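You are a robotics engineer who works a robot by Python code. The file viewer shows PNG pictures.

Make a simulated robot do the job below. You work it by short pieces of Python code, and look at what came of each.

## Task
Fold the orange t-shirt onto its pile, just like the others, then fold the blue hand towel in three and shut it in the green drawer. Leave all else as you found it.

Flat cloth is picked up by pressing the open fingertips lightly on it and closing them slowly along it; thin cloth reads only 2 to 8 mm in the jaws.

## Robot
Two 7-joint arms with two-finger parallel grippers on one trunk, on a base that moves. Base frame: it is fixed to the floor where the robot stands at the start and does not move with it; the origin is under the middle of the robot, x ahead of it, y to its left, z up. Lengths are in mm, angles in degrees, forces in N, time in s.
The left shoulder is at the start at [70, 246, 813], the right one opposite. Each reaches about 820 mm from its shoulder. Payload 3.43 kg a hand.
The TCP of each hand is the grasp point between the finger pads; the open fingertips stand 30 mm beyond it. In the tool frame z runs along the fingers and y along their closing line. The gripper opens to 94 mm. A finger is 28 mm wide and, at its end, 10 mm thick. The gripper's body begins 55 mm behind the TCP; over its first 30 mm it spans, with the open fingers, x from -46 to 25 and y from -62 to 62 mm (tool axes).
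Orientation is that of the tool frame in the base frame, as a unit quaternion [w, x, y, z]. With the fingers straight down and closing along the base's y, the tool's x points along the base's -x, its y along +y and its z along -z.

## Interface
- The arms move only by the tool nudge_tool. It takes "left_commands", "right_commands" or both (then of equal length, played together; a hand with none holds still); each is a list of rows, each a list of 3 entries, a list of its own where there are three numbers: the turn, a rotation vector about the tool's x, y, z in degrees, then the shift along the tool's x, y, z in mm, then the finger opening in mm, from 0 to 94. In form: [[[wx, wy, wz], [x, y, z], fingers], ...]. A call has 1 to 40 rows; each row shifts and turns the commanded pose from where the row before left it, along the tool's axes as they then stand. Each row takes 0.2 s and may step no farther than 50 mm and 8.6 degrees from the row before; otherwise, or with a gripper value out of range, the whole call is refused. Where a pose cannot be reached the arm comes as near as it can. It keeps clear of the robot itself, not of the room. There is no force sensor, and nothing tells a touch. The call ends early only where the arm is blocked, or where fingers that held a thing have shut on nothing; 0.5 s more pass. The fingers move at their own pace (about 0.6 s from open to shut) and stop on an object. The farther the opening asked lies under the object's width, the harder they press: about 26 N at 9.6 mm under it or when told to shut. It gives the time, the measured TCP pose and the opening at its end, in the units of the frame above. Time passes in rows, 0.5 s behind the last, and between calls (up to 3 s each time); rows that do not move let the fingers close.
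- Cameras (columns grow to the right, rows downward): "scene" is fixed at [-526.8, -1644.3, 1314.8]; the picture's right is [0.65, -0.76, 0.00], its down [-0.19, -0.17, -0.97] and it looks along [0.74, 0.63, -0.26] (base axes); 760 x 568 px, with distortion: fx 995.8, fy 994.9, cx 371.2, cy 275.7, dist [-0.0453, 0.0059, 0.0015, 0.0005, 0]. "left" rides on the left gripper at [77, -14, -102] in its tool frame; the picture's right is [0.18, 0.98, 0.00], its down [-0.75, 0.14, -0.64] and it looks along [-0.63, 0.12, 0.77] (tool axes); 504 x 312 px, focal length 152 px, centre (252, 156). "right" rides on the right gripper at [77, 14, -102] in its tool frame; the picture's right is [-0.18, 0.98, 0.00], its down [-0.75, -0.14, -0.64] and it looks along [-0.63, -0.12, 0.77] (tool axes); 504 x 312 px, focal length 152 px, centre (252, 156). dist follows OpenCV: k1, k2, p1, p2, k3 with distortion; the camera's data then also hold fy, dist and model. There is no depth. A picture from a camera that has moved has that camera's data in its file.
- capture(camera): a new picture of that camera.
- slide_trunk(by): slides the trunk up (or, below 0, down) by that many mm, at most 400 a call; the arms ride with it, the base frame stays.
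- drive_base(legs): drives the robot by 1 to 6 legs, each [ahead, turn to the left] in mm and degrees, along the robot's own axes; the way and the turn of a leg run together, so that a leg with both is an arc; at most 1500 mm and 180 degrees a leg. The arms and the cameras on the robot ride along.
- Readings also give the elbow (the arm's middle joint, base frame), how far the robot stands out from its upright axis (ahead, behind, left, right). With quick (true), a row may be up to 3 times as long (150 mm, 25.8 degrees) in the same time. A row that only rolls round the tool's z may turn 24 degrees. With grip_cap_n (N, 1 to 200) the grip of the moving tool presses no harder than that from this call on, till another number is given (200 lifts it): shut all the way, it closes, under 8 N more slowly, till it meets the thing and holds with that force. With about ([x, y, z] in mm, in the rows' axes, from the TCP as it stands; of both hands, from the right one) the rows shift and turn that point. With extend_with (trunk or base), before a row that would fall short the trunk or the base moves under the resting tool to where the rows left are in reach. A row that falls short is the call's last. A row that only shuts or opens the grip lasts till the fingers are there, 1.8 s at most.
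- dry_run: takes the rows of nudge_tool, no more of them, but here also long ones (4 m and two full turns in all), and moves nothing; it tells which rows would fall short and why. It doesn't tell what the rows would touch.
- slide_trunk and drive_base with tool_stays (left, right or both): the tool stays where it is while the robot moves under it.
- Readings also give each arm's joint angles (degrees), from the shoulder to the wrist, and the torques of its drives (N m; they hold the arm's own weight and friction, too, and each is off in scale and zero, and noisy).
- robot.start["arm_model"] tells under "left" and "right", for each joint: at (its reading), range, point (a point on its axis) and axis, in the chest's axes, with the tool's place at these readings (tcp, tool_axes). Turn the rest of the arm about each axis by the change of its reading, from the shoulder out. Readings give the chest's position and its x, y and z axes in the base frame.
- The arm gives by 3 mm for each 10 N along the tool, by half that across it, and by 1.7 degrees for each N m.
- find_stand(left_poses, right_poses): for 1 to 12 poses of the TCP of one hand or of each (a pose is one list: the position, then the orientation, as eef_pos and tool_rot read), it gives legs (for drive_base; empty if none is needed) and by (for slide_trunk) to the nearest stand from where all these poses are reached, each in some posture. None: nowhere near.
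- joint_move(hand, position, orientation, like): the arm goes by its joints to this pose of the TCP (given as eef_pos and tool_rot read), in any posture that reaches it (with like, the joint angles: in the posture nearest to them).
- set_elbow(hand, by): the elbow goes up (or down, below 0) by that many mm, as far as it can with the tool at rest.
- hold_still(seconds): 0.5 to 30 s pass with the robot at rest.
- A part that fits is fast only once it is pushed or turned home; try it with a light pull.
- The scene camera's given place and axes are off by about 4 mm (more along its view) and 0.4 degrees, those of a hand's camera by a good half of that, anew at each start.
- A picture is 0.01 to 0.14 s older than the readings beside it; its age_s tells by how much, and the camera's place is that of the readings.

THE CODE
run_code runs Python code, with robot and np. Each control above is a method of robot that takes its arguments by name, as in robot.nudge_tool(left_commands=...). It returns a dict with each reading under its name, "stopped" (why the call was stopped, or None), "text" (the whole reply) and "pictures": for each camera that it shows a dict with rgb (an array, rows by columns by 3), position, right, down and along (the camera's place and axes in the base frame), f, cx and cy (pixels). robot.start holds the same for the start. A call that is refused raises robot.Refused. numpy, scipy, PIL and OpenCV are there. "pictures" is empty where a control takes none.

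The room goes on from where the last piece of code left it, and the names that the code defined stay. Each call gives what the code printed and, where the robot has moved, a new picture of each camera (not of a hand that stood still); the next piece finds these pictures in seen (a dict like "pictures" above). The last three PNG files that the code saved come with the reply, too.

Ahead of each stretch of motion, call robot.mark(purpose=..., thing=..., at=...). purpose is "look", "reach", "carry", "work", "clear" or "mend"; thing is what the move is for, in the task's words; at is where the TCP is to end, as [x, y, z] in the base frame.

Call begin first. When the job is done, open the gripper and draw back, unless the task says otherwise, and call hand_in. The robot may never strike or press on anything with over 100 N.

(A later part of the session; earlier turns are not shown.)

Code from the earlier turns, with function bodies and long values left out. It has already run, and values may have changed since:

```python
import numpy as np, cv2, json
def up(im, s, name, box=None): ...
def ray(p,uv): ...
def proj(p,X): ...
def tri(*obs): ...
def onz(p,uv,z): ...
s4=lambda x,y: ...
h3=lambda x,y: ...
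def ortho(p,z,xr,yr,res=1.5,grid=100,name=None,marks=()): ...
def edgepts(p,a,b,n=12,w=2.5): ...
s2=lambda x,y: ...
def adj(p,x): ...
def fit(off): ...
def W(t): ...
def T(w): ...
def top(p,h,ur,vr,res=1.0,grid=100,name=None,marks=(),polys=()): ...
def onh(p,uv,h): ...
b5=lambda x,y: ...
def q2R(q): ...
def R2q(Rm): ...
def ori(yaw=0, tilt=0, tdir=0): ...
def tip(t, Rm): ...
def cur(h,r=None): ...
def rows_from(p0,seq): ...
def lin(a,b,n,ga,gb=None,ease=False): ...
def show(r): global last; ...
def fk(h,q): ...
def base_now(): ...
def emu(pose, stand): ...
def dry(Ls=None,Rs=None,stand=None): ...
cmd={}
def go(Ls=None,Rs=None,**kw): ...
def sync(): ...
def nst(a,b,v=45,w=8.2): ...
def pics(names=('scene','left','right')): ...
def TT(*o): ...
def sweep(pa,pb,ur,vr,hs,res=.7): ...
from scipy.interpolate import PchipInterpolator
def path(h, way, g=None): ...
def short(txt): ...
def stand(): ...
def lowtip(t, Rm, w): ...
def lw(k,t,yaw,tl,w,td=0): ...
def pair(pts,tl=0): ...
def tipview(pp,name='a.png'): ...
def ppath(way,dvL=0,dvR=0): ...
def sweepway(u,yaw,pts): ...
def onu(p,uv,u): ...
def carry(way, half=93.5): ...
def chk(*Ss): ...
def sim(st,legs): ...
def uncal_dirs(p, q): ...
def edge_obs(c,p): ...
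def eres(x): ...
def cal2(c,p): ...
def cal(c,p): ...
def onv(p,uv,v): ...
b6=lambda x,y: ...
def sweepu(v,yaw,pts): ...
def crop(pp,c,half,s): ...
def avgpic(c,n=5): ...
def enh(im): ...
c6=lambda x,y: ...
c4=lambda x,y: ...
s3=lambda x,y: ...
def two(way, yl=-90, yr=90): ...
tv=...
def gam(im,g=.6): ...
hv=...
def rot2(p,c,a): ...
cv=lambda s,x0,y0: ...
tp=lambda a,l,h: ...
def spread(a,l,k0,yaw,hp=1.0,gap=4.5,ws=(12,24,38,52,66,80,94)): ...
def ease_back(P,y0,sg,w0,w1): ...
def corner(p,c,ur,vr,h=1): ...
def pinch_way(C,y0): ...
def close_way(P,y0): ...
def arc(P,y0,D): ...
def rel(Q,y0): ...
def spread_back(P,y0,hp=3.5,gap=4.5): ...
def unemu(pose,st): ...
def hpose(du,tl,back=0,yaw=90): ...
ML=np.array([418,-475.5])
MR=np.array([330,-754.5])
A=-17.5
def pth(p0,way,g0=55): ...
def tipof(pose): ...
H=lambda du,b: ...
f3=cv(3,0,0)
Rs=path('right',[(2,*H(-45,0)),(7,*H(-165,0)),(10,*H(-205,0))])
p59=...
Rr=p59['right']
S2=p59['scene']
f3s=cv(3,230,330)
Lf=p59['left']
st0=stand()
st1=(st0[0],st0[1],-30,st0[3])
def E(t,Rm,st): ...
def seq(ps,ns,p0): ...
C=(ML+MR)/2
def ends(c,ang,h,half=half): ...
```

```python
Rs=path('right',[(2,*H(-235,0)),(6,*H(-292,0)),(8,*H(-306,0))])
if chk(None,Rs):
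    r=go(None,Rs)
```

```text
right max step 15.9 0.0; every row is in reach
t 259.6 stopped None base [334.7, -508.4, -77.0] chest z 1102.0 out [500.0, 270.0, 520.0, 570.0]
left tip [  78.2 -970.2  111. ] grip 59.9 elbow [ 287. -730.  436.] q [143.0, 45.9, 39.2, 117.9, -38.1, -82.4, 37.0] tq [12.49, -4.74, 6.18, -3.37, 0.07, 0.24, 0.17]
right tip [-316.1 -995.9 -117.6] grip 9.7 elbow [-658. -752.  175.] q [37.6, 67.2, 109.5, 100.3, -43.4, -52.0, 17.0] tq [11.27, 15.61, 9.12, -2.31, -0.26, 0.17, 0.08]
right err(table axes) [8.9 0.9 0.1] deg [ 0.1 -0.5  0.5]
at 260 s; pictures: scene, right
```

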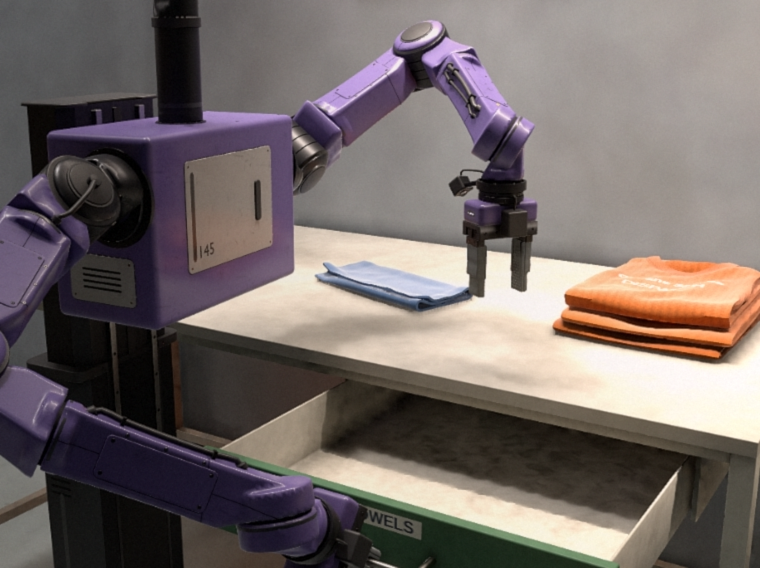

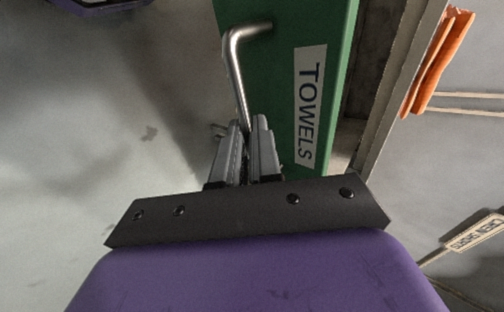

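```python
st0=stand();dA=-30-st0[2];b0=np.array(st0[:2])
hv_=ends(C+[-70,0],72.5,110,128)
pre=[(*rot2(p_,b0,-dA),110) for p_ in hv_];print(np.round(pre))
Rs=path('right',[(1,*H(-298,0),12),(3,*H(-297,0),32),(6,*H(-297,52),34),(11,(-330,-992,20),ori(-86,26),45),(16,(-170,-980,100),ori(-76,4),60),(20,pre[1],ori(A-dA,0),60)])
yl=A-180-dA
Ls=path('left',[(1,tipof(cmd['left']),cmd['left'][1],60),(10,(100,-955,111),ori((-122+yl)/2,0),60),(20,pre[0],ori(yl,0),60)])
if chk(Ls,Rs):
    robot.mark(purpose='clear',thing='green drawer handle',at=list(map(float,Rs[10][0])))
    r=go(Ls,Rs)
    robot.mark(purpose='reach',thing='blue hand towel (folded, both ends)',at=list(map(float,W((*MR,26)))))
    r=robot.drive_base(legs=[[0,float(dA)]]);show(r);sync();print(stand())
    p60={c:avgpic(c,4) for c in('scene','left','right')}
    tv(p60,ur=(200,560),vr=(-830,-420),h=6)
```

```text
[[  170.  -939.   110.]
 [  -75. -1015.   110.]]
left max step 9.3 7.2; right max step 45.2 4.9; every row is in reach
t 264.2 stopped None base [334.7, -508.4, -77.0] chest z 1104.1 out [530.0, 270.0, 590.0, 320.0]
left tip [ 169.5 -939.3  110.2] grip 59.9 elbow [ 361. -662.  331.] q [130.4, 75.0, 55.5, 122.4, -44.8, -107.9, -88.5] tq [9.96, -6.25, 7.35, -1.17, 0.09, 0.23, 0.18]
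right tip [  -74.6 -1014.6   110.5] grip 59.7 elbow [-395. -929.  287.] q [90.5, 7.6, 97.5, 83.3, -48.9, -121.1, 104.6] tq [15.07, -0.55, 8.53, 0.15, -0.06, 0.13, 0.0]
left err(table axes) [-0.3  0.   0.2] deg [0.  0.  0.1]
right err(table axes) [0.3 0.4 0.5] deg [-0.   0.3  0. ]
t 267.3 stopped None base [335.2, -508.6, -22.1] chest z 1104.1 out [530.0, 270.0, 590.0, 320.0]
left tip [ 344.  -494.9  109.7] grip 59.9 elbow [ 227. -180.  331.] q [130.5, 75.2, 55.4, 122.6, -44.8, -107.9, -88.4] tq [9.37, -7.07, 7.29, -1.64, 0.04, 0.32, 0.17]
right tip [ 265.9 -738.5  109.8] grip 59.7 elbow [  11. -953.  286.] q [90.5, 7.6, 97.4, 83.4, -49.1, -120.8, 104.5] tq [15.02, 0.12, 8.32, -0.01, 0.01, 0.04, 0.04]
(np.float64(-169.4), np.float64(-551.5), np.float64(-30.4), 1104.1)
at 267 s; pictures: scene, right, left, c2.png
```

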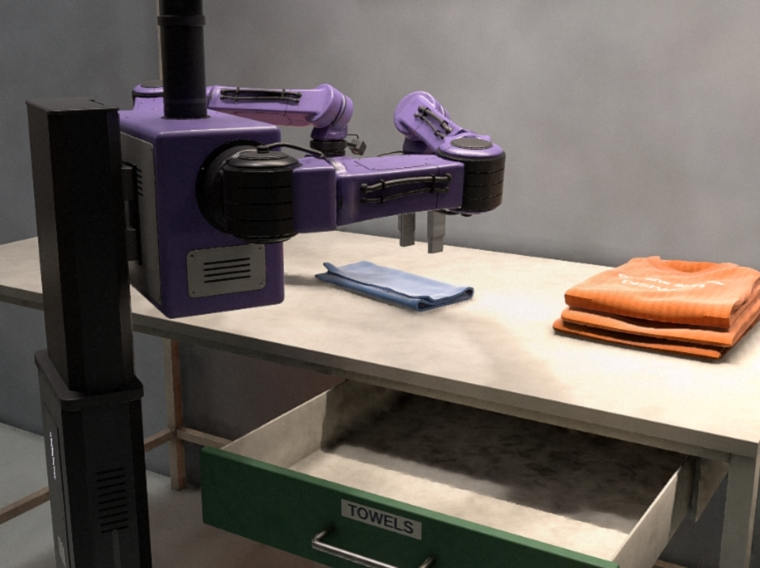

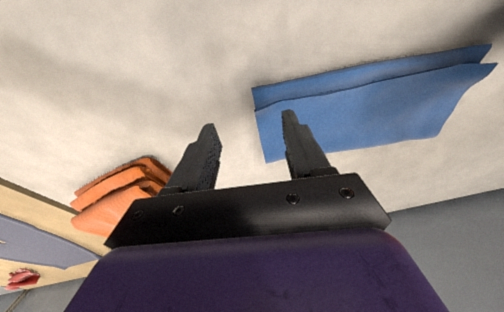

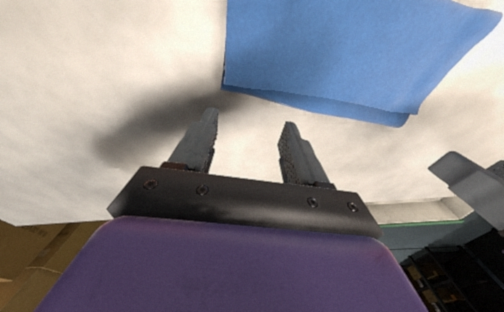

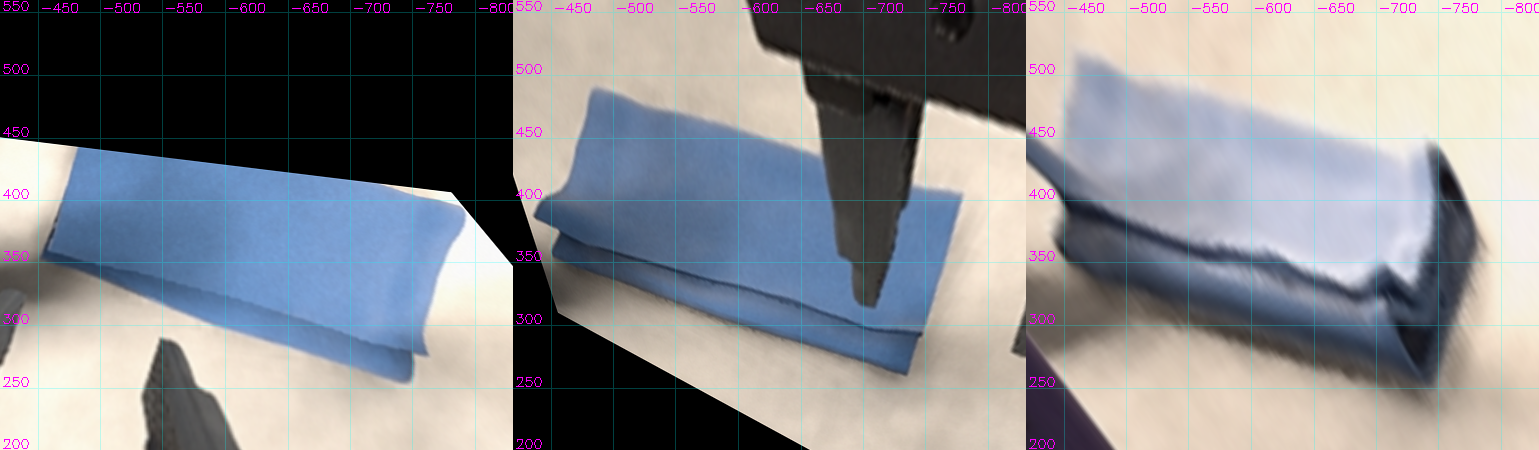

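```python
ML=np.array([418,-475.]);MR=np.array([332,-756.]);A=-17.0;e1=np.array([np.cos(np.radians(A)),np.sin(np.radians(A))]);e2=np.array([e1[1],-e1[0]])
def endpose(k,M,sg,y0,w,h=-5,g=None,inner=55,dh=7):
    ph=np.degrees(np.arcsin(dh/(max(w,24)+10)))
    o=lw(k,(*(M+sg*(inner-w-10)*e2),h),y0+A,ph,w,A-90*sg)
    return o if g is None else (*o[:3],g)
Ls=path('left',[endpose(6,ML,1,-180,60,36),endpose(10,ML,1,-180,60,-4),endpose(11,ML,1,-180,60,-5)])
Rs=path('right',[endpose(6,MR,-1,0,60,36),endpose(10,MR,-1,0,60,-4),endpose(11,MR,-1,0,60,-5)])
if chk(Ls,Rs):
    r=go(Ls,Rs)
    p61={c:avgpic(c,4) for c in('scene','left','right')};hv(p61,box=(150,50,360,190));up(p61['scene']['rgb'],8,'b.png',(300,225,490,320))
```

```text
left max step 21.4 0.9; right max step 22.6 1.0; every row is in reach
t 270.1 stopped None base [335.2, -508.6, -22.1] chest z 1104.8 out [590.0, 270.0, 580.0, 310.0]
left tip [ 410.5 -499.2    1.9] grip 59.9 elbow [ 249. -202.  312.] q [113.9, 70.8, 52.6, 107.0, -58.8, -82.3, -111.2] tq [9.27, -4.61, 6.09, 0.29, -0.04, 0.39, 0.17]
right tip [ 339.2 -732.5    1.5] grip 59.7 elbow [  30. -900.  218.] q [76.3, -3.2, 99.8, 59.2, -69.5, -105.8, 81.1] tq [13.47, -2.48, 5.16, 2.38, 0.19, 0.07, 0.0]
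left err(table axes) [-0.3 -0.3  2.9] deg [-0.3 -0.  -0.2]
right err(table axes) [-0.1 -0.4  2.5] deg [ 0.3 -0.1 -0.1]
at 270 s; pictures: scene, right, left, a.png, b.png
```

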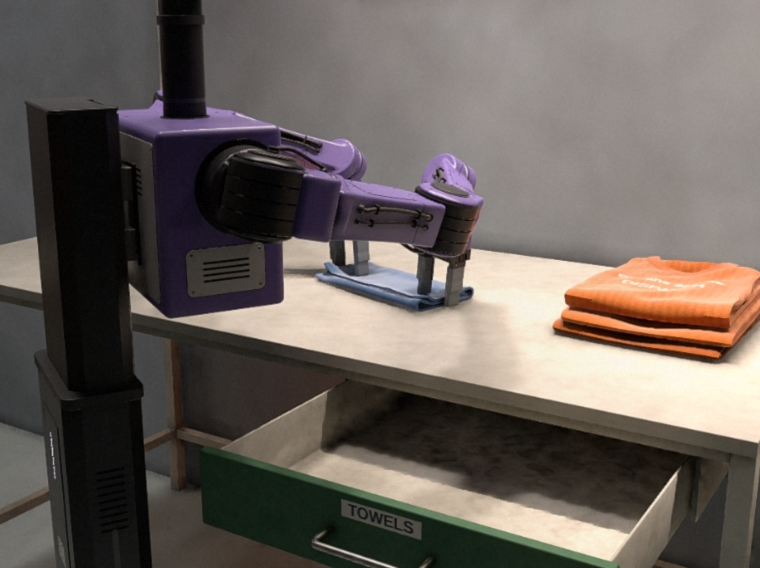

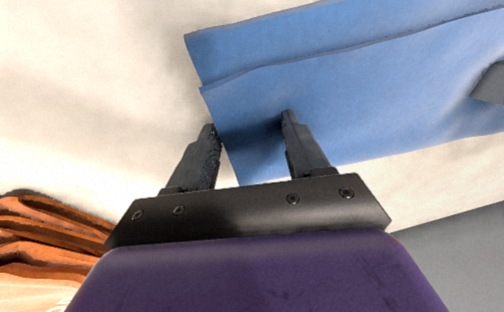

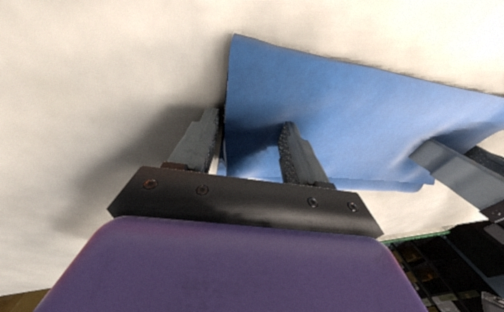

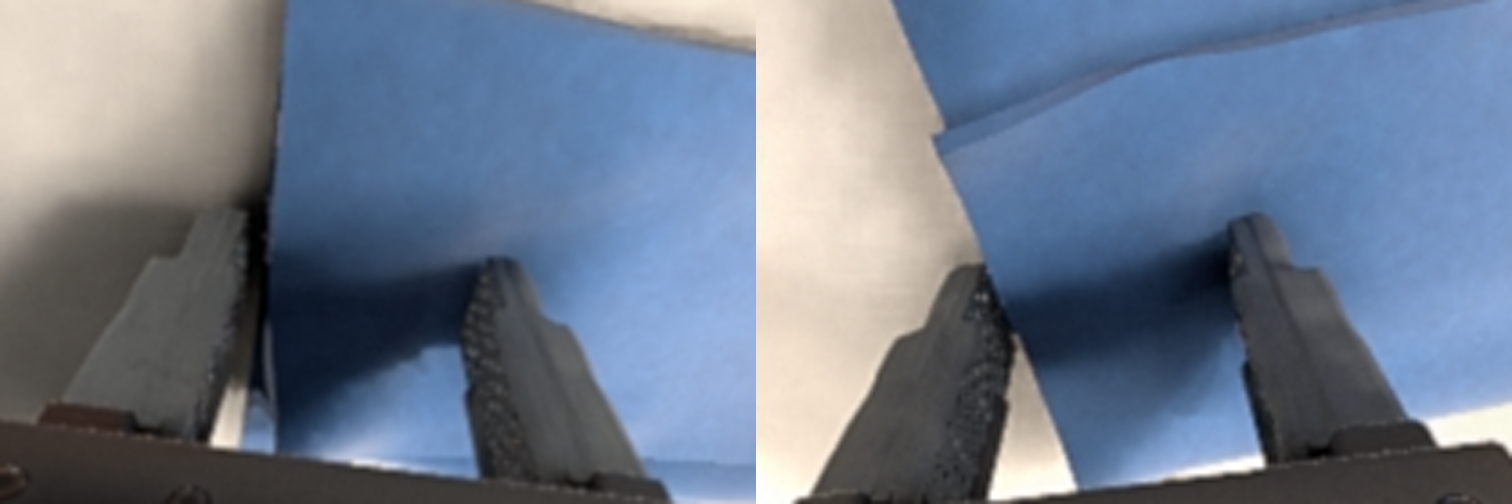

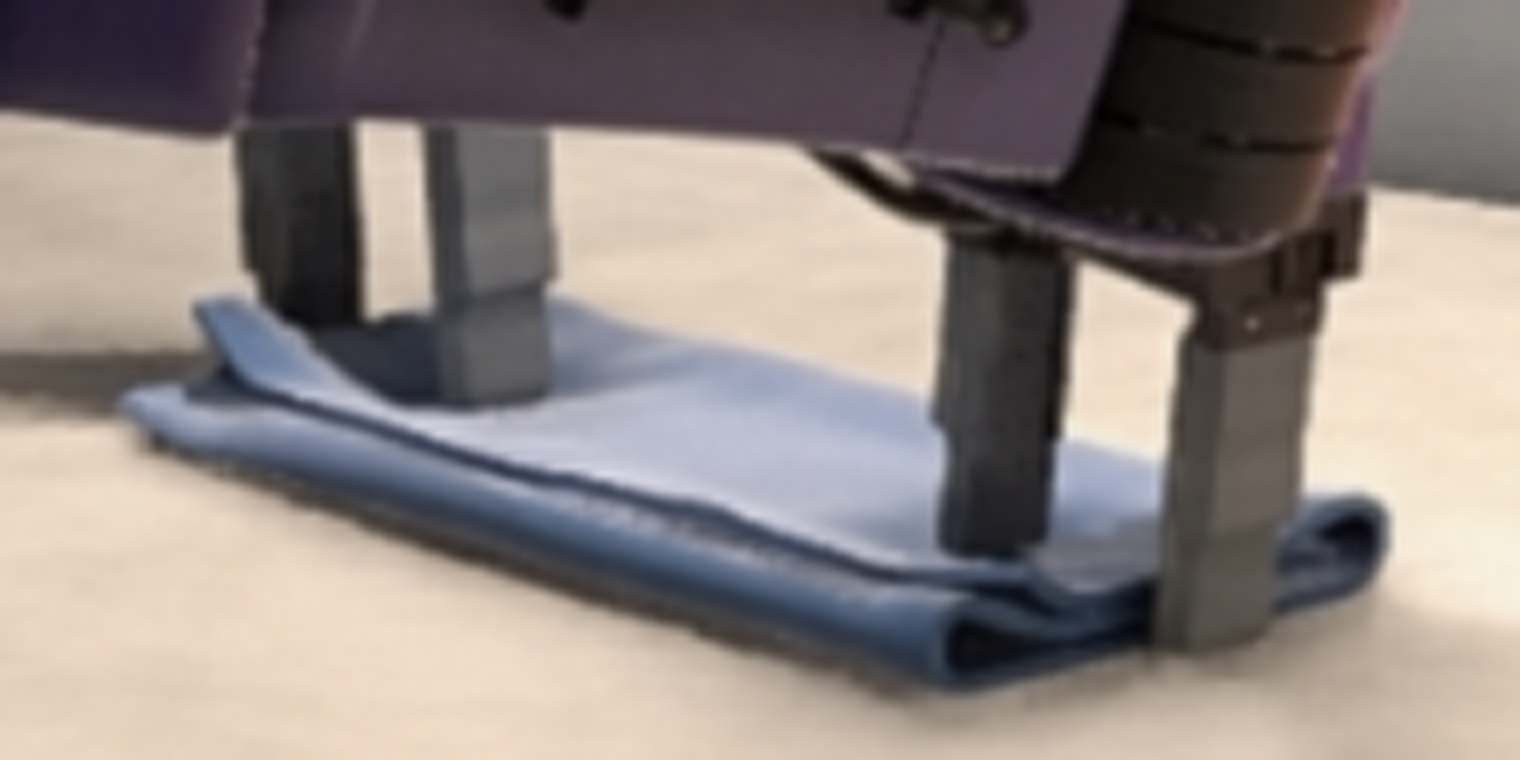

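```python
def closing(M,sg,y0):
    way=[endpose(k+1,M,sg,y0,w,dh=7.5) for k,w in enumerate((54,47,40,33,26,20))]
    way+=[endpose(7,M,sg,y0,15,g=8,dh=7.5),endpose(8,M,sg,y0,14,g=0,dh=7.5),endpose(9,M,sg,y0,14,-4,g=0,dh=7.5)]
    way.append((13,(*(M+sg*47*e2-6*e1),40),ori(y0+A,12,A-90*sg),0))
    return way
Ls=path('left',closing(ML,1,-180));Rs=path('right',closing(MR,-1,0))
if chk(Ls,Rs):
    r=go(Ls,Rs)
    p62={c:avgpic(c,4) for c in('scene','left','right')};hv(p62,box=(130,0,380,190));up(p62['scene']['rgb'],8,'b.png',(300,225,490,320))
```

```text
left max step 15.9 2.0; right max step 15.9 2.0; every row is in reach
t 273.3 stopped None base [335.1, -508.6, -22.1] chest z 1104.4 out [590.0, 270.0, 590.0, 310.0]
left tip [ 398.3 -518.2   40. ] grip 11.1 elbow [ 241. -192.  315.] q [117.8, 73.1, 54.5, 109.4, -52.4, -84.0, -111.2] tq [12.23, -5.61, 8.23, -0.69, 0.3, 0.32, 0.24]
right tip [ 340.1 -709.4   39.5] grip 11.1 elbow [  29. -909.  227.] q [78.1, -1.7, 102.8, 63.3, -65.6, -105.0, 82.8] tq [16.97, -2.45, 7.28, 2.22, 0.24, 0.13, 0.03]
left err(table axes) [-0.1 -0.  -0. ] deg [ 0.1  0.2 -0.1]
right err(table axes) [ 0.1 -0.3 -0.5] deg [ 0.3 -0.1 -0.2]
at 273 s; pictures: scene, right, left, a.png, b.png
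```

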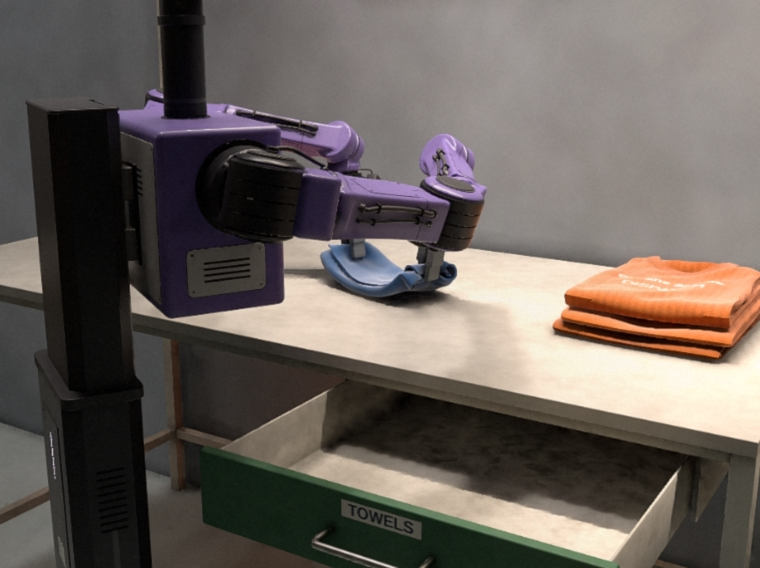

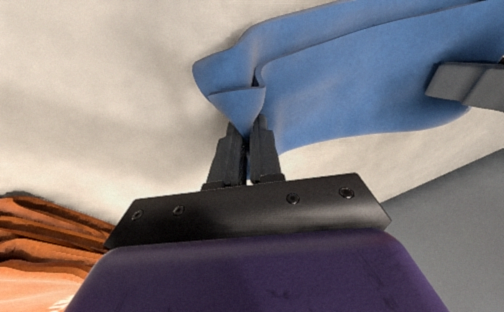

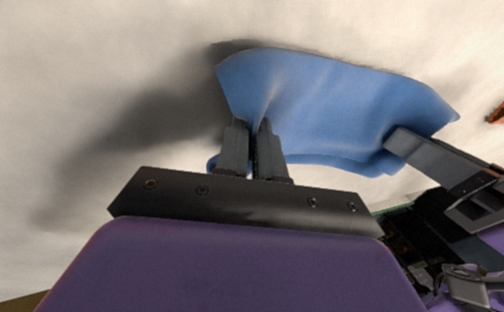

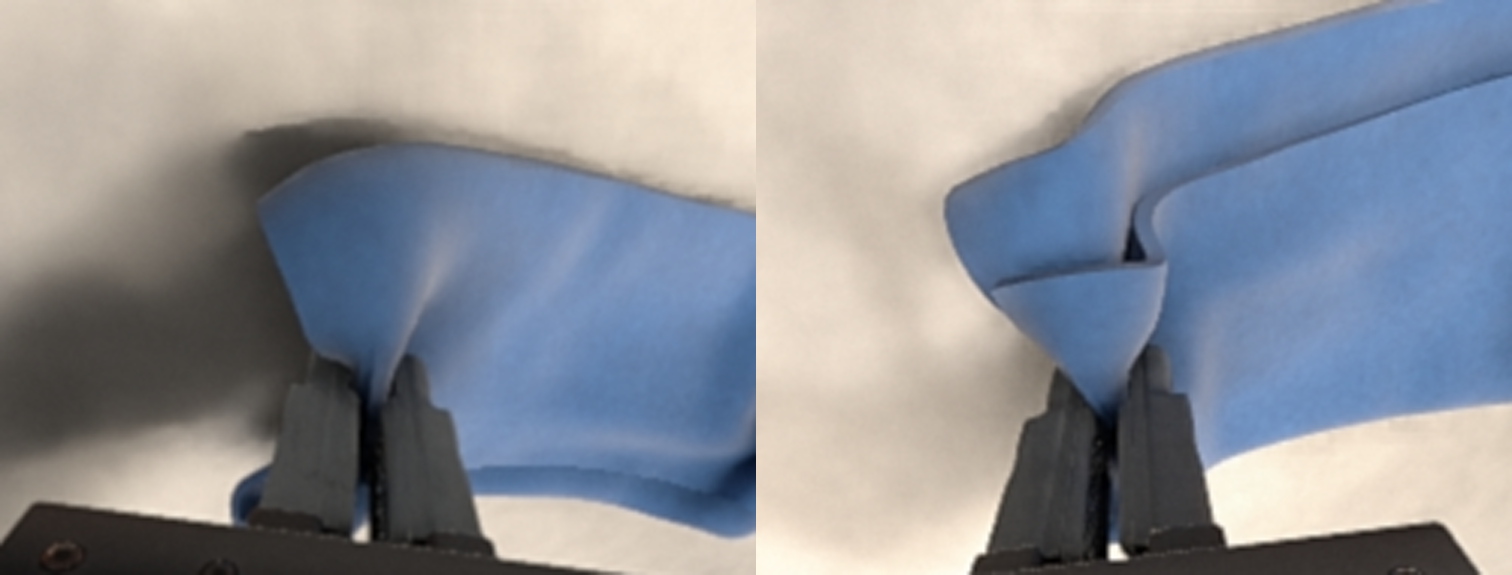

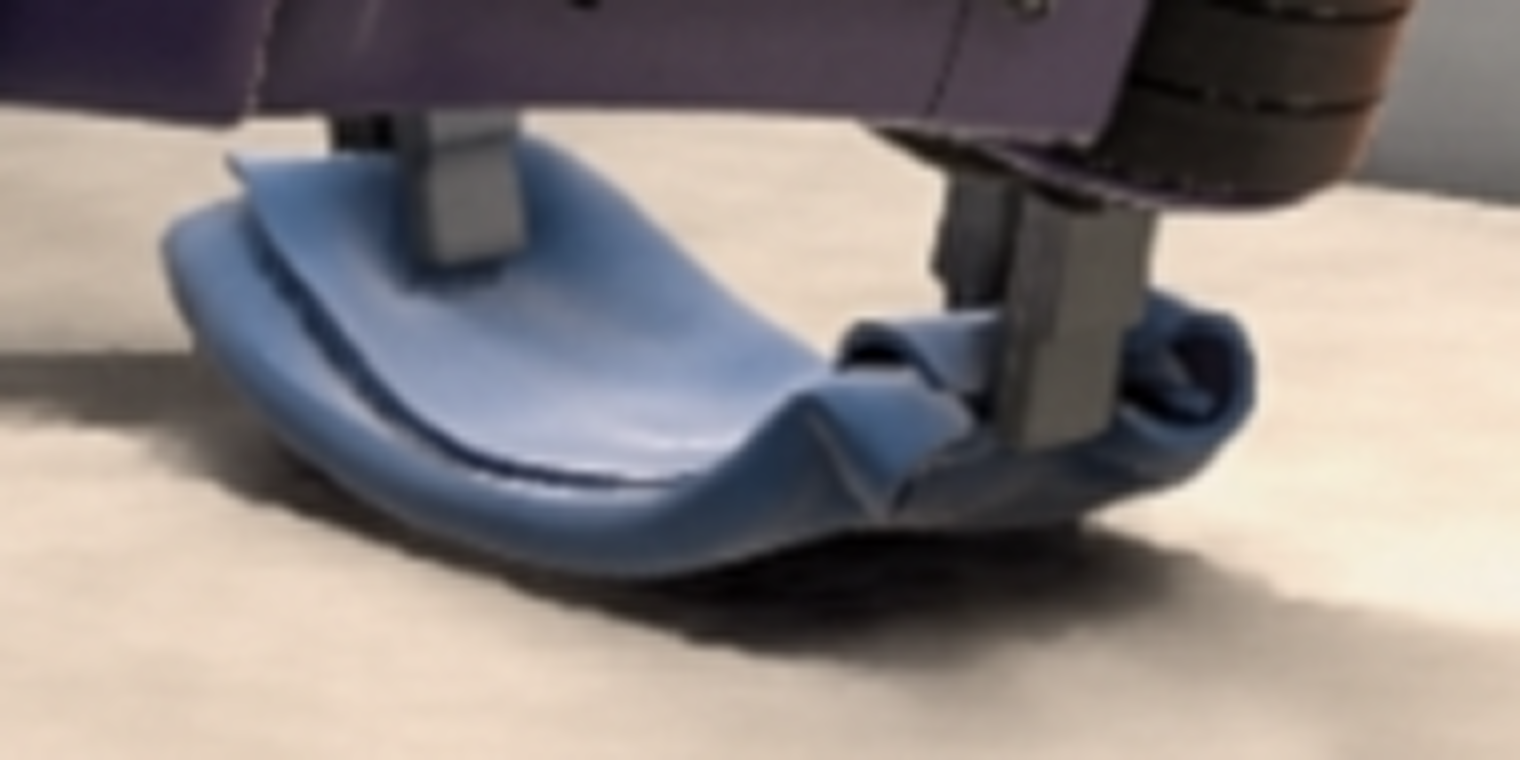

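```python
def carry2(way,start=None):
    # way: (row, centre(u,v,h), angle, half, inward tilt)
    pL,pR=(tipof(cmd['left']),tipof(cmd['right'])) if start is None else (tipof(start[0]),tipof(start[1]))
    d=pL-pR;x0=[*((pL+pR)/2),np.degrees(np.arctan2(d[1],d[0])),np.linalg.norm(d[:2])/2,12]
    ks=[0]+[w[0] for w in way];f=PchipInterpolator(ks,np.array([x0]+[[*w[1],*w[2:5]] for w in way]))
    L_,R_=[],[]
    for k in range(1,ks[-1]+1):
        x=f(k);a=x[3];dd=np.array([np.cos(np.radians(a)),np.sin(np.radians(a)),0])*x[4]
        L_.append((*tip(x[:3]+dd,ori(a-270,x[5],a-180)),0));R_.append((*tip(x[:3]-dd,ori(a-90,x[5],a)),0))
    return L_,R_
st1=stand();b0=np.array(st1[:2])
L1,R1=carry2([(4,(345,-622,95),76,107,12),(9,(275,-645,125),92,107,12)])
for hd2,cen in((-85,(-150,-985)),(-75,(-150,-975)),(-65,(-150,-960))):
    st2=(st1[0],st1[1],hd2,st1[3])
    s0=(unemu(L1[-1][:2],st2),unemu(R1[-1][:2],st2));print([tipof(x).round() for x in s0])
    L2,R2=carry2([(10,(*cen,30),88,107,12),(14,(*cen,-70),90,107,12),(18,(*cen,-134),90,110,8)],s0)
    t=dry(L1+[(*emu(x[:2],st2),0) for x in L2],R1+[(*emu(x[:2],st2),0) for x in R2]);print(hd2,t[:20] if t.startswith('every') else (short(t) or t[:300]))
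```

```text
[array([  97., -903.,  125.]), array([  -73., -1033.,   125.])]
-85 every row is in reac
[array([ 154., -852.,  125.]), array([    9., -1009.,   125.])]
-75 every row is in reac
[array([ 201., -791.,  125.]), array([  85., -971.,  125.])]
-65 every row is in reac
at 273 s; pictures: scene
```

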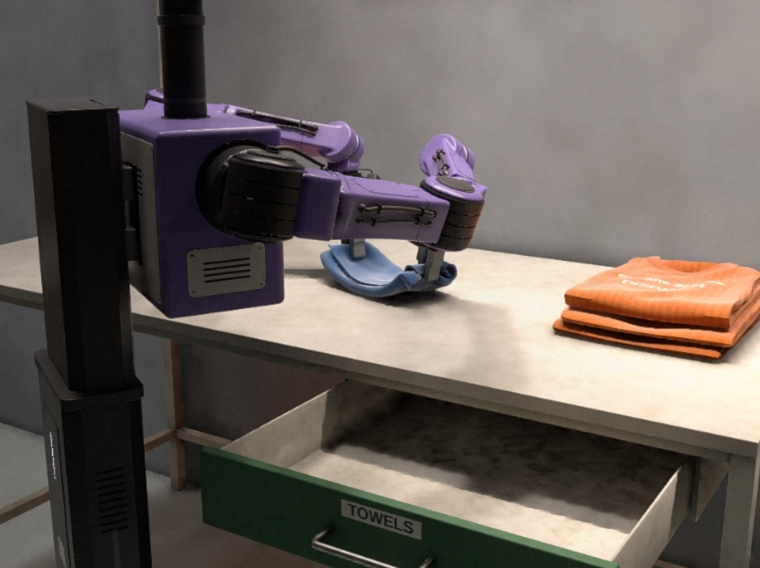

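```python
L1,R1=carry2([(3,(350,-620,75),76,107,12),(8,(275,-645,100),92,107,12)])
cen=(-148,-985)
robot.mark(purpose='carry',thing='blue hand towel (into the green drawer)',at=list(map(float,W((cen[0],cen[1]-110,-104)))))
if chk(L1,R1):
    r=go(L1,R1)
    if min(r['left_grip_width'],r['right_grip_width'])>8:
        r=robot.drive_base(legs=[[0,-54.6]]);show(r);sync();print(stand())
        L2,R2=carry2([(8,(-138,-984,62),82,107,12),(12,(*cen,5),90,107,12)])
        if chk(L2,R2):
            r=go(L2,R2)
        p63={c:avgpic(c,4) for c in('scene','left','right')};up(p63['scene']['rgb'],3,'b.png',(230,250,740,568))
```

```text
left max step 28.8 4.4; right max step 15.3 4.4; every row is in reach
t 275.5 stopped None base [335.2, -508.6, -22.1] chest z 1103.7 out [570.0, 270.0, 600.0, 340.0]
left tip [ 271.3 -538.3  100.1] grip 11.1 elbow [ 213. -162.  313.] q [131.6, 81.0, 54.9, 137.8, -53.3, -92.8, -65.1] tq [8.34, -5.23, 5.95, -0.56, 0.14, 0.06, 0.31]
right tip [ 278.9 -751.8  100.5] grip 11.1 elbow [  -1. -967.  245.] q [81.3, 11.0, 106.8, 80.1, -50.7, -118.9, 76.4] tq [16.48, 0.71, 7.83, 1.11, -0.22, -0.44, -0.16]
left err(table axes) [-0.  -0.2  0.1] deg [ 0.  -0.1 -0.1]
right err(table axes) [0.3 0.1 0.5] deg [ 0.1  0.3 -0.3]
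t 278.6 stopped None base [336.1, -506.9, -76.2] chest z 1103.8 out [570.0, 270.0, 600.0, 340.0]
left tip [  98.3 -900.3  100. ] grip 10.5 elbow [ 368. -632.  314.] q [131.6, 80.8, 54.8, 137.6, -53.1, -92.6, -65.0] tq [8.58, -5.54, 6.13, -0.7, 0.03, -0.05, 0.1]
right tip [  -70.1 -1031.     99.8] grip 10.8 elbow [-409. -931.  244.] q [81.3, 11.1, 106.8, 80.2, -50.8, -118.8, 75.9] tq [16.96, -0.02, 7.91, 0.53, -0.22, -0.11, 0.17]
(np.float64(-168.3), np.float64(-550.0), np.float64(-84.5), 1103.8)
left max step 39.9 7.3; right max step 24.2 7.3; every row is in reach
t 281.6 stopped None base [336.1, -506.9, -76.2] chest z 1103.3 out [640.0, 270.0, 330.0, 340.0]
left tip [-148.6 -878.8    5.8] grip 10.5 elbow [ 113. -843.  430.] q [124.2, 6.3, 57.9, 126.5, -72.0, -62.1, 34.9] tq [10.31, 1.22, 4.93, -0.84, 0.31, 0.51, 0.26]
right tip [ -148.  -1091.2     4.6] grip 10.5 elbow [-401. -918.  186.] q [68.7, 9.1, 114.6, 64.0, -59.3, -133.1, 14.7] tq [17.49, -0.77, 6.92, 3.67, -0.35, -0.11, -0.19]
left err(table axes) [-0.8 -0.6  0.8] deg [-0.4 -0.3 -0.1]
right err(table axes) [ 0.1  0.8 -0.3] deg [-0.1  0.   0.2]
at 282 s; pictures: scene, right, left, b.png
```

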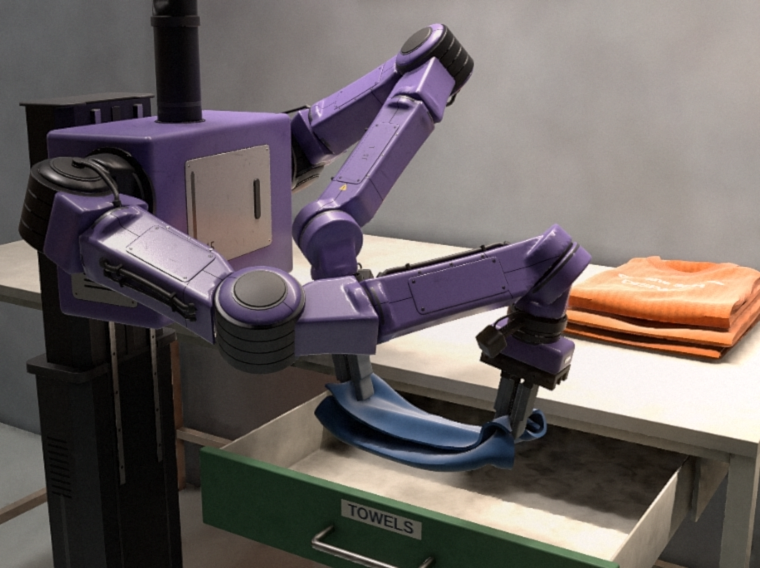

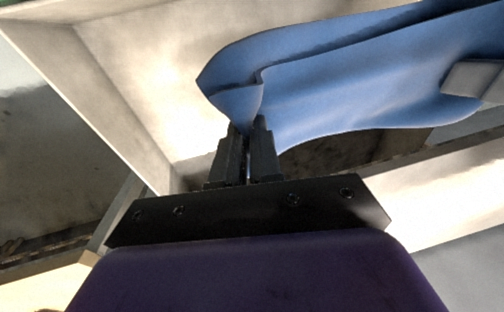

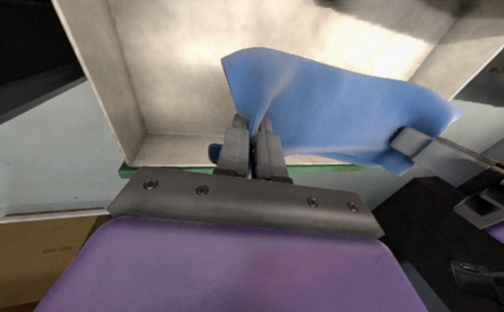

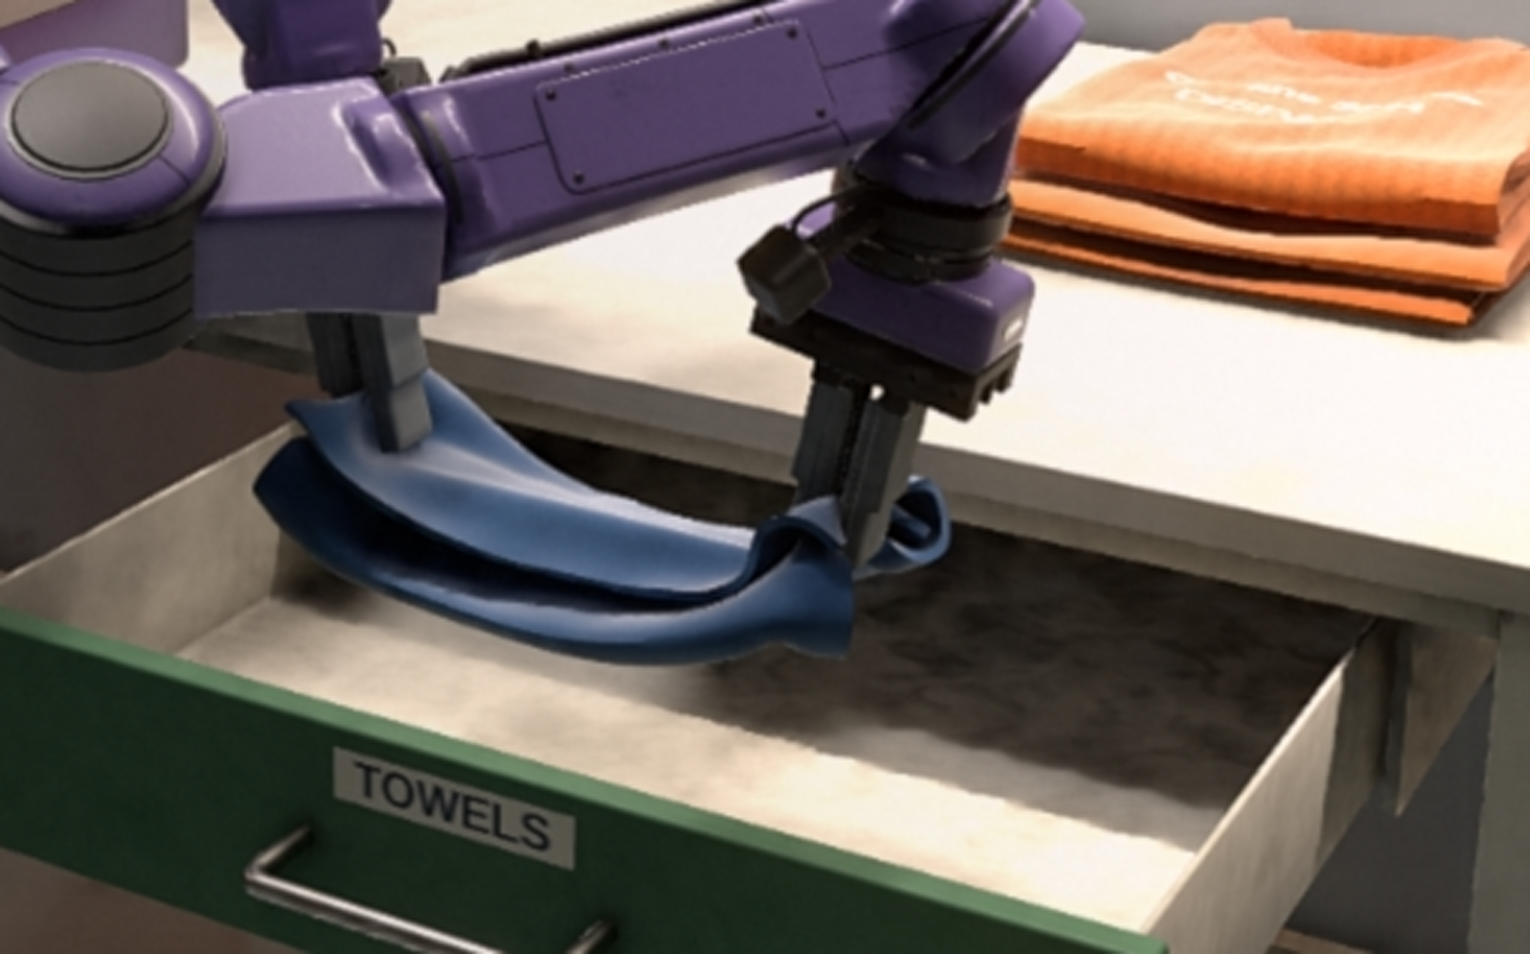

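```python
up(gam(p63['left']['rgb'],1.2),6,'a.png',(40,0,240,190));up(gam(p63['right']['rgb'],1.2),6,'c2.png',(0,0,240,200))
```

```text
at 282 s; pictures: a.png, c2.png
```

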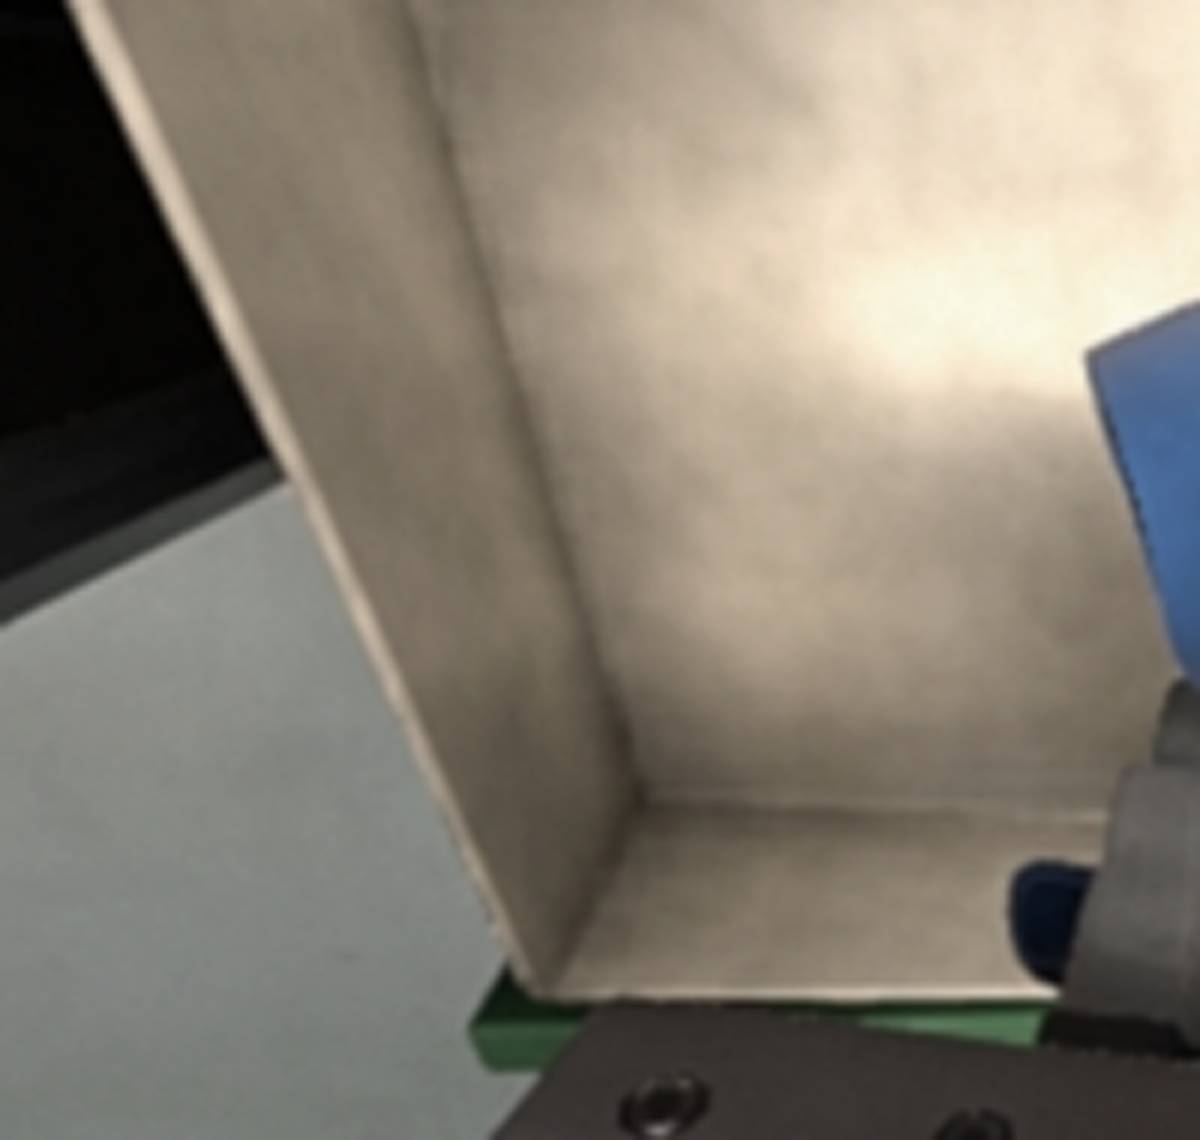

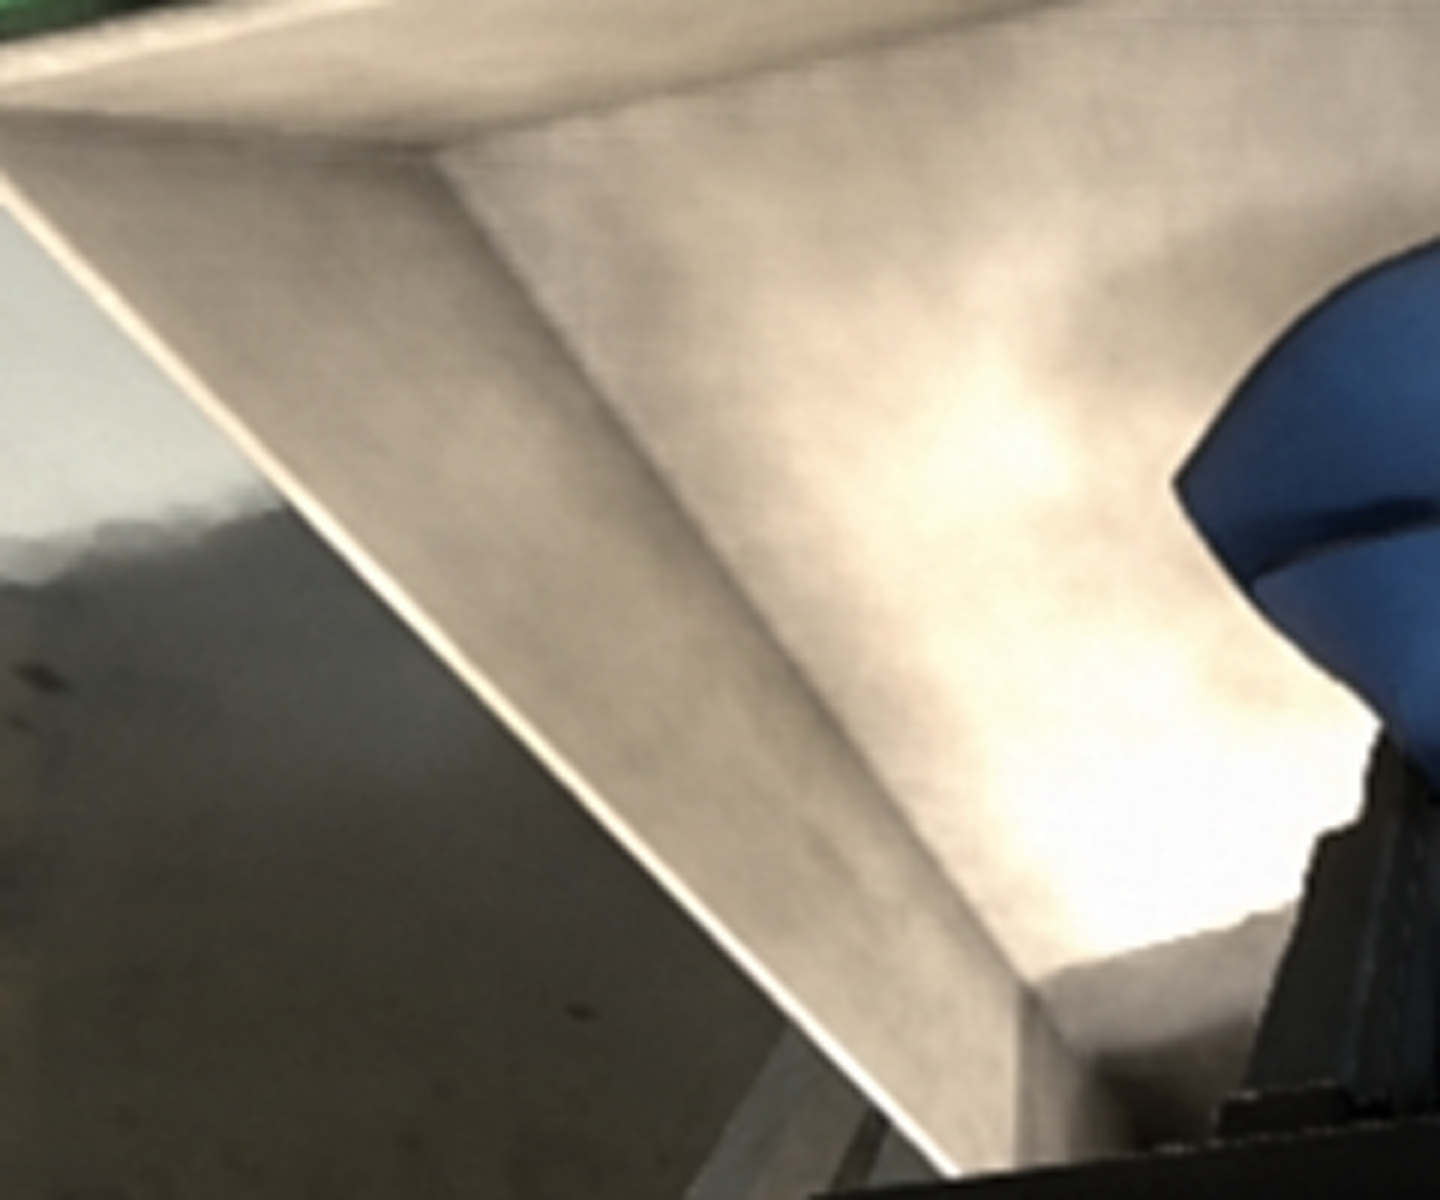

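```python
fa=cv(6,40,0);fb=cv(6,0,0);fsb=cv(3,230,250);Lf,Rr,S3=p63['left'],p63['right'],p63['scene']
for h in(-138,-142,-146,-150):
    print(h,'L corner',onh(Lf,fa(640,800),h),'L front',onh(Lf,fa(1090,822),h),'L side',onh(Lf,fa(500,350),h),'| R corner',onh(Rr,fb(435,152),h),'R front',onh(Rr,fb(1000,15),h),'| scene side',onh(S3,fsb(180,654),h),onh(S3,fsb(272,597),h))
print('top corner L',onh(Lf,fa(548,990),-54),onh(Lf,fa(548,990),-50))
```

```text
-138 L corner [-255. -733. -138.] L front [-258. -868. -138.] L side [-138. -731. -138.] | R corner [ -261. -1255.  -138.] R front [ -262. -1143.  -138.] | scene side [-122. -739. -138.] [ -43. -739. -138.]
-142 L corner [-258. -731. -142.] L front [-260. -868. -142.] L side [-139. -730. -142.] | R corner [ -261. -1258.  -142.] R front [ -262. -1144.  -142.] | scene side [-115. -734. -142.] [ -36. -734. -142.]
-146 L corner [-261. -730. -146.] L front [-263. -868. -146.] L side [-139. -728. -146.] | R corner [ -262. -1260.  -146.] R front [ -263. -1144.  -146.] | scene side [-108. -729. -146.] [ -29. -729. -146.]
-150 L corner [-263. -728. -150.] L front [-266. -869. -150.] L side [-140. -727. -150.] | R corner [ -263. -1262.  -150.] R front [ -263. -1145.  -150.] | scene side [-101. -724. -150.] [ -22. -724. -150.]
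top corner L [-255. -735.  -54.] [-251. -738.  -50.]
at 282 s; pictures: none, as the robot has not moved
```

```python
L3,R3=carry2([(5,(-151,-985,-90),90,108,11),(10,(-143,-985,-133),90,113,4)])
if chk(L3,R3):
    r=go(L3,R3)
    p64={c:avgpic(c,3) for c in('scene','left','right')};hv(p64,box=(130,0,380,190))
```

```text
left max step 23.5 2.0; right max step 23.5 2.0; every row is in reach
t 284.3 stopped None base [336.1, -506.9, -76.2] chest z 1103.2 out [620.0, 270.0, 310.0, 330.0]
left tip [-143.4 -876.3 -132.4] grip 10.8 elbow [  84. -882.  332.] q [104.6, -0.8, 45.1, 113.2, -86.6, -52.1, 32.7] tq [8.02, -1.63, 5.34, 4.75, 1.67, 1.21, 0.04]
right tip [ -142.3 -1094.7  -134.1] grip 10.5 elbow [-387. -888.  124.] q [55.5, 6.0, 113.7, 58.2, -90.0, -109.0, -3.6] tq [19.52, -0.33, 6.84, 3.62, -1.97, 0.1, -0.11]
left err(table axes) [-0.4 -3.7  0.6] deg [-1.2 -0.1  0. ]
right err(table axes) [ 0.8  2.9 -1.1] deg [0.8 0.2 0.1]
at 284 s; pictures: scene, right, left, a.png
```

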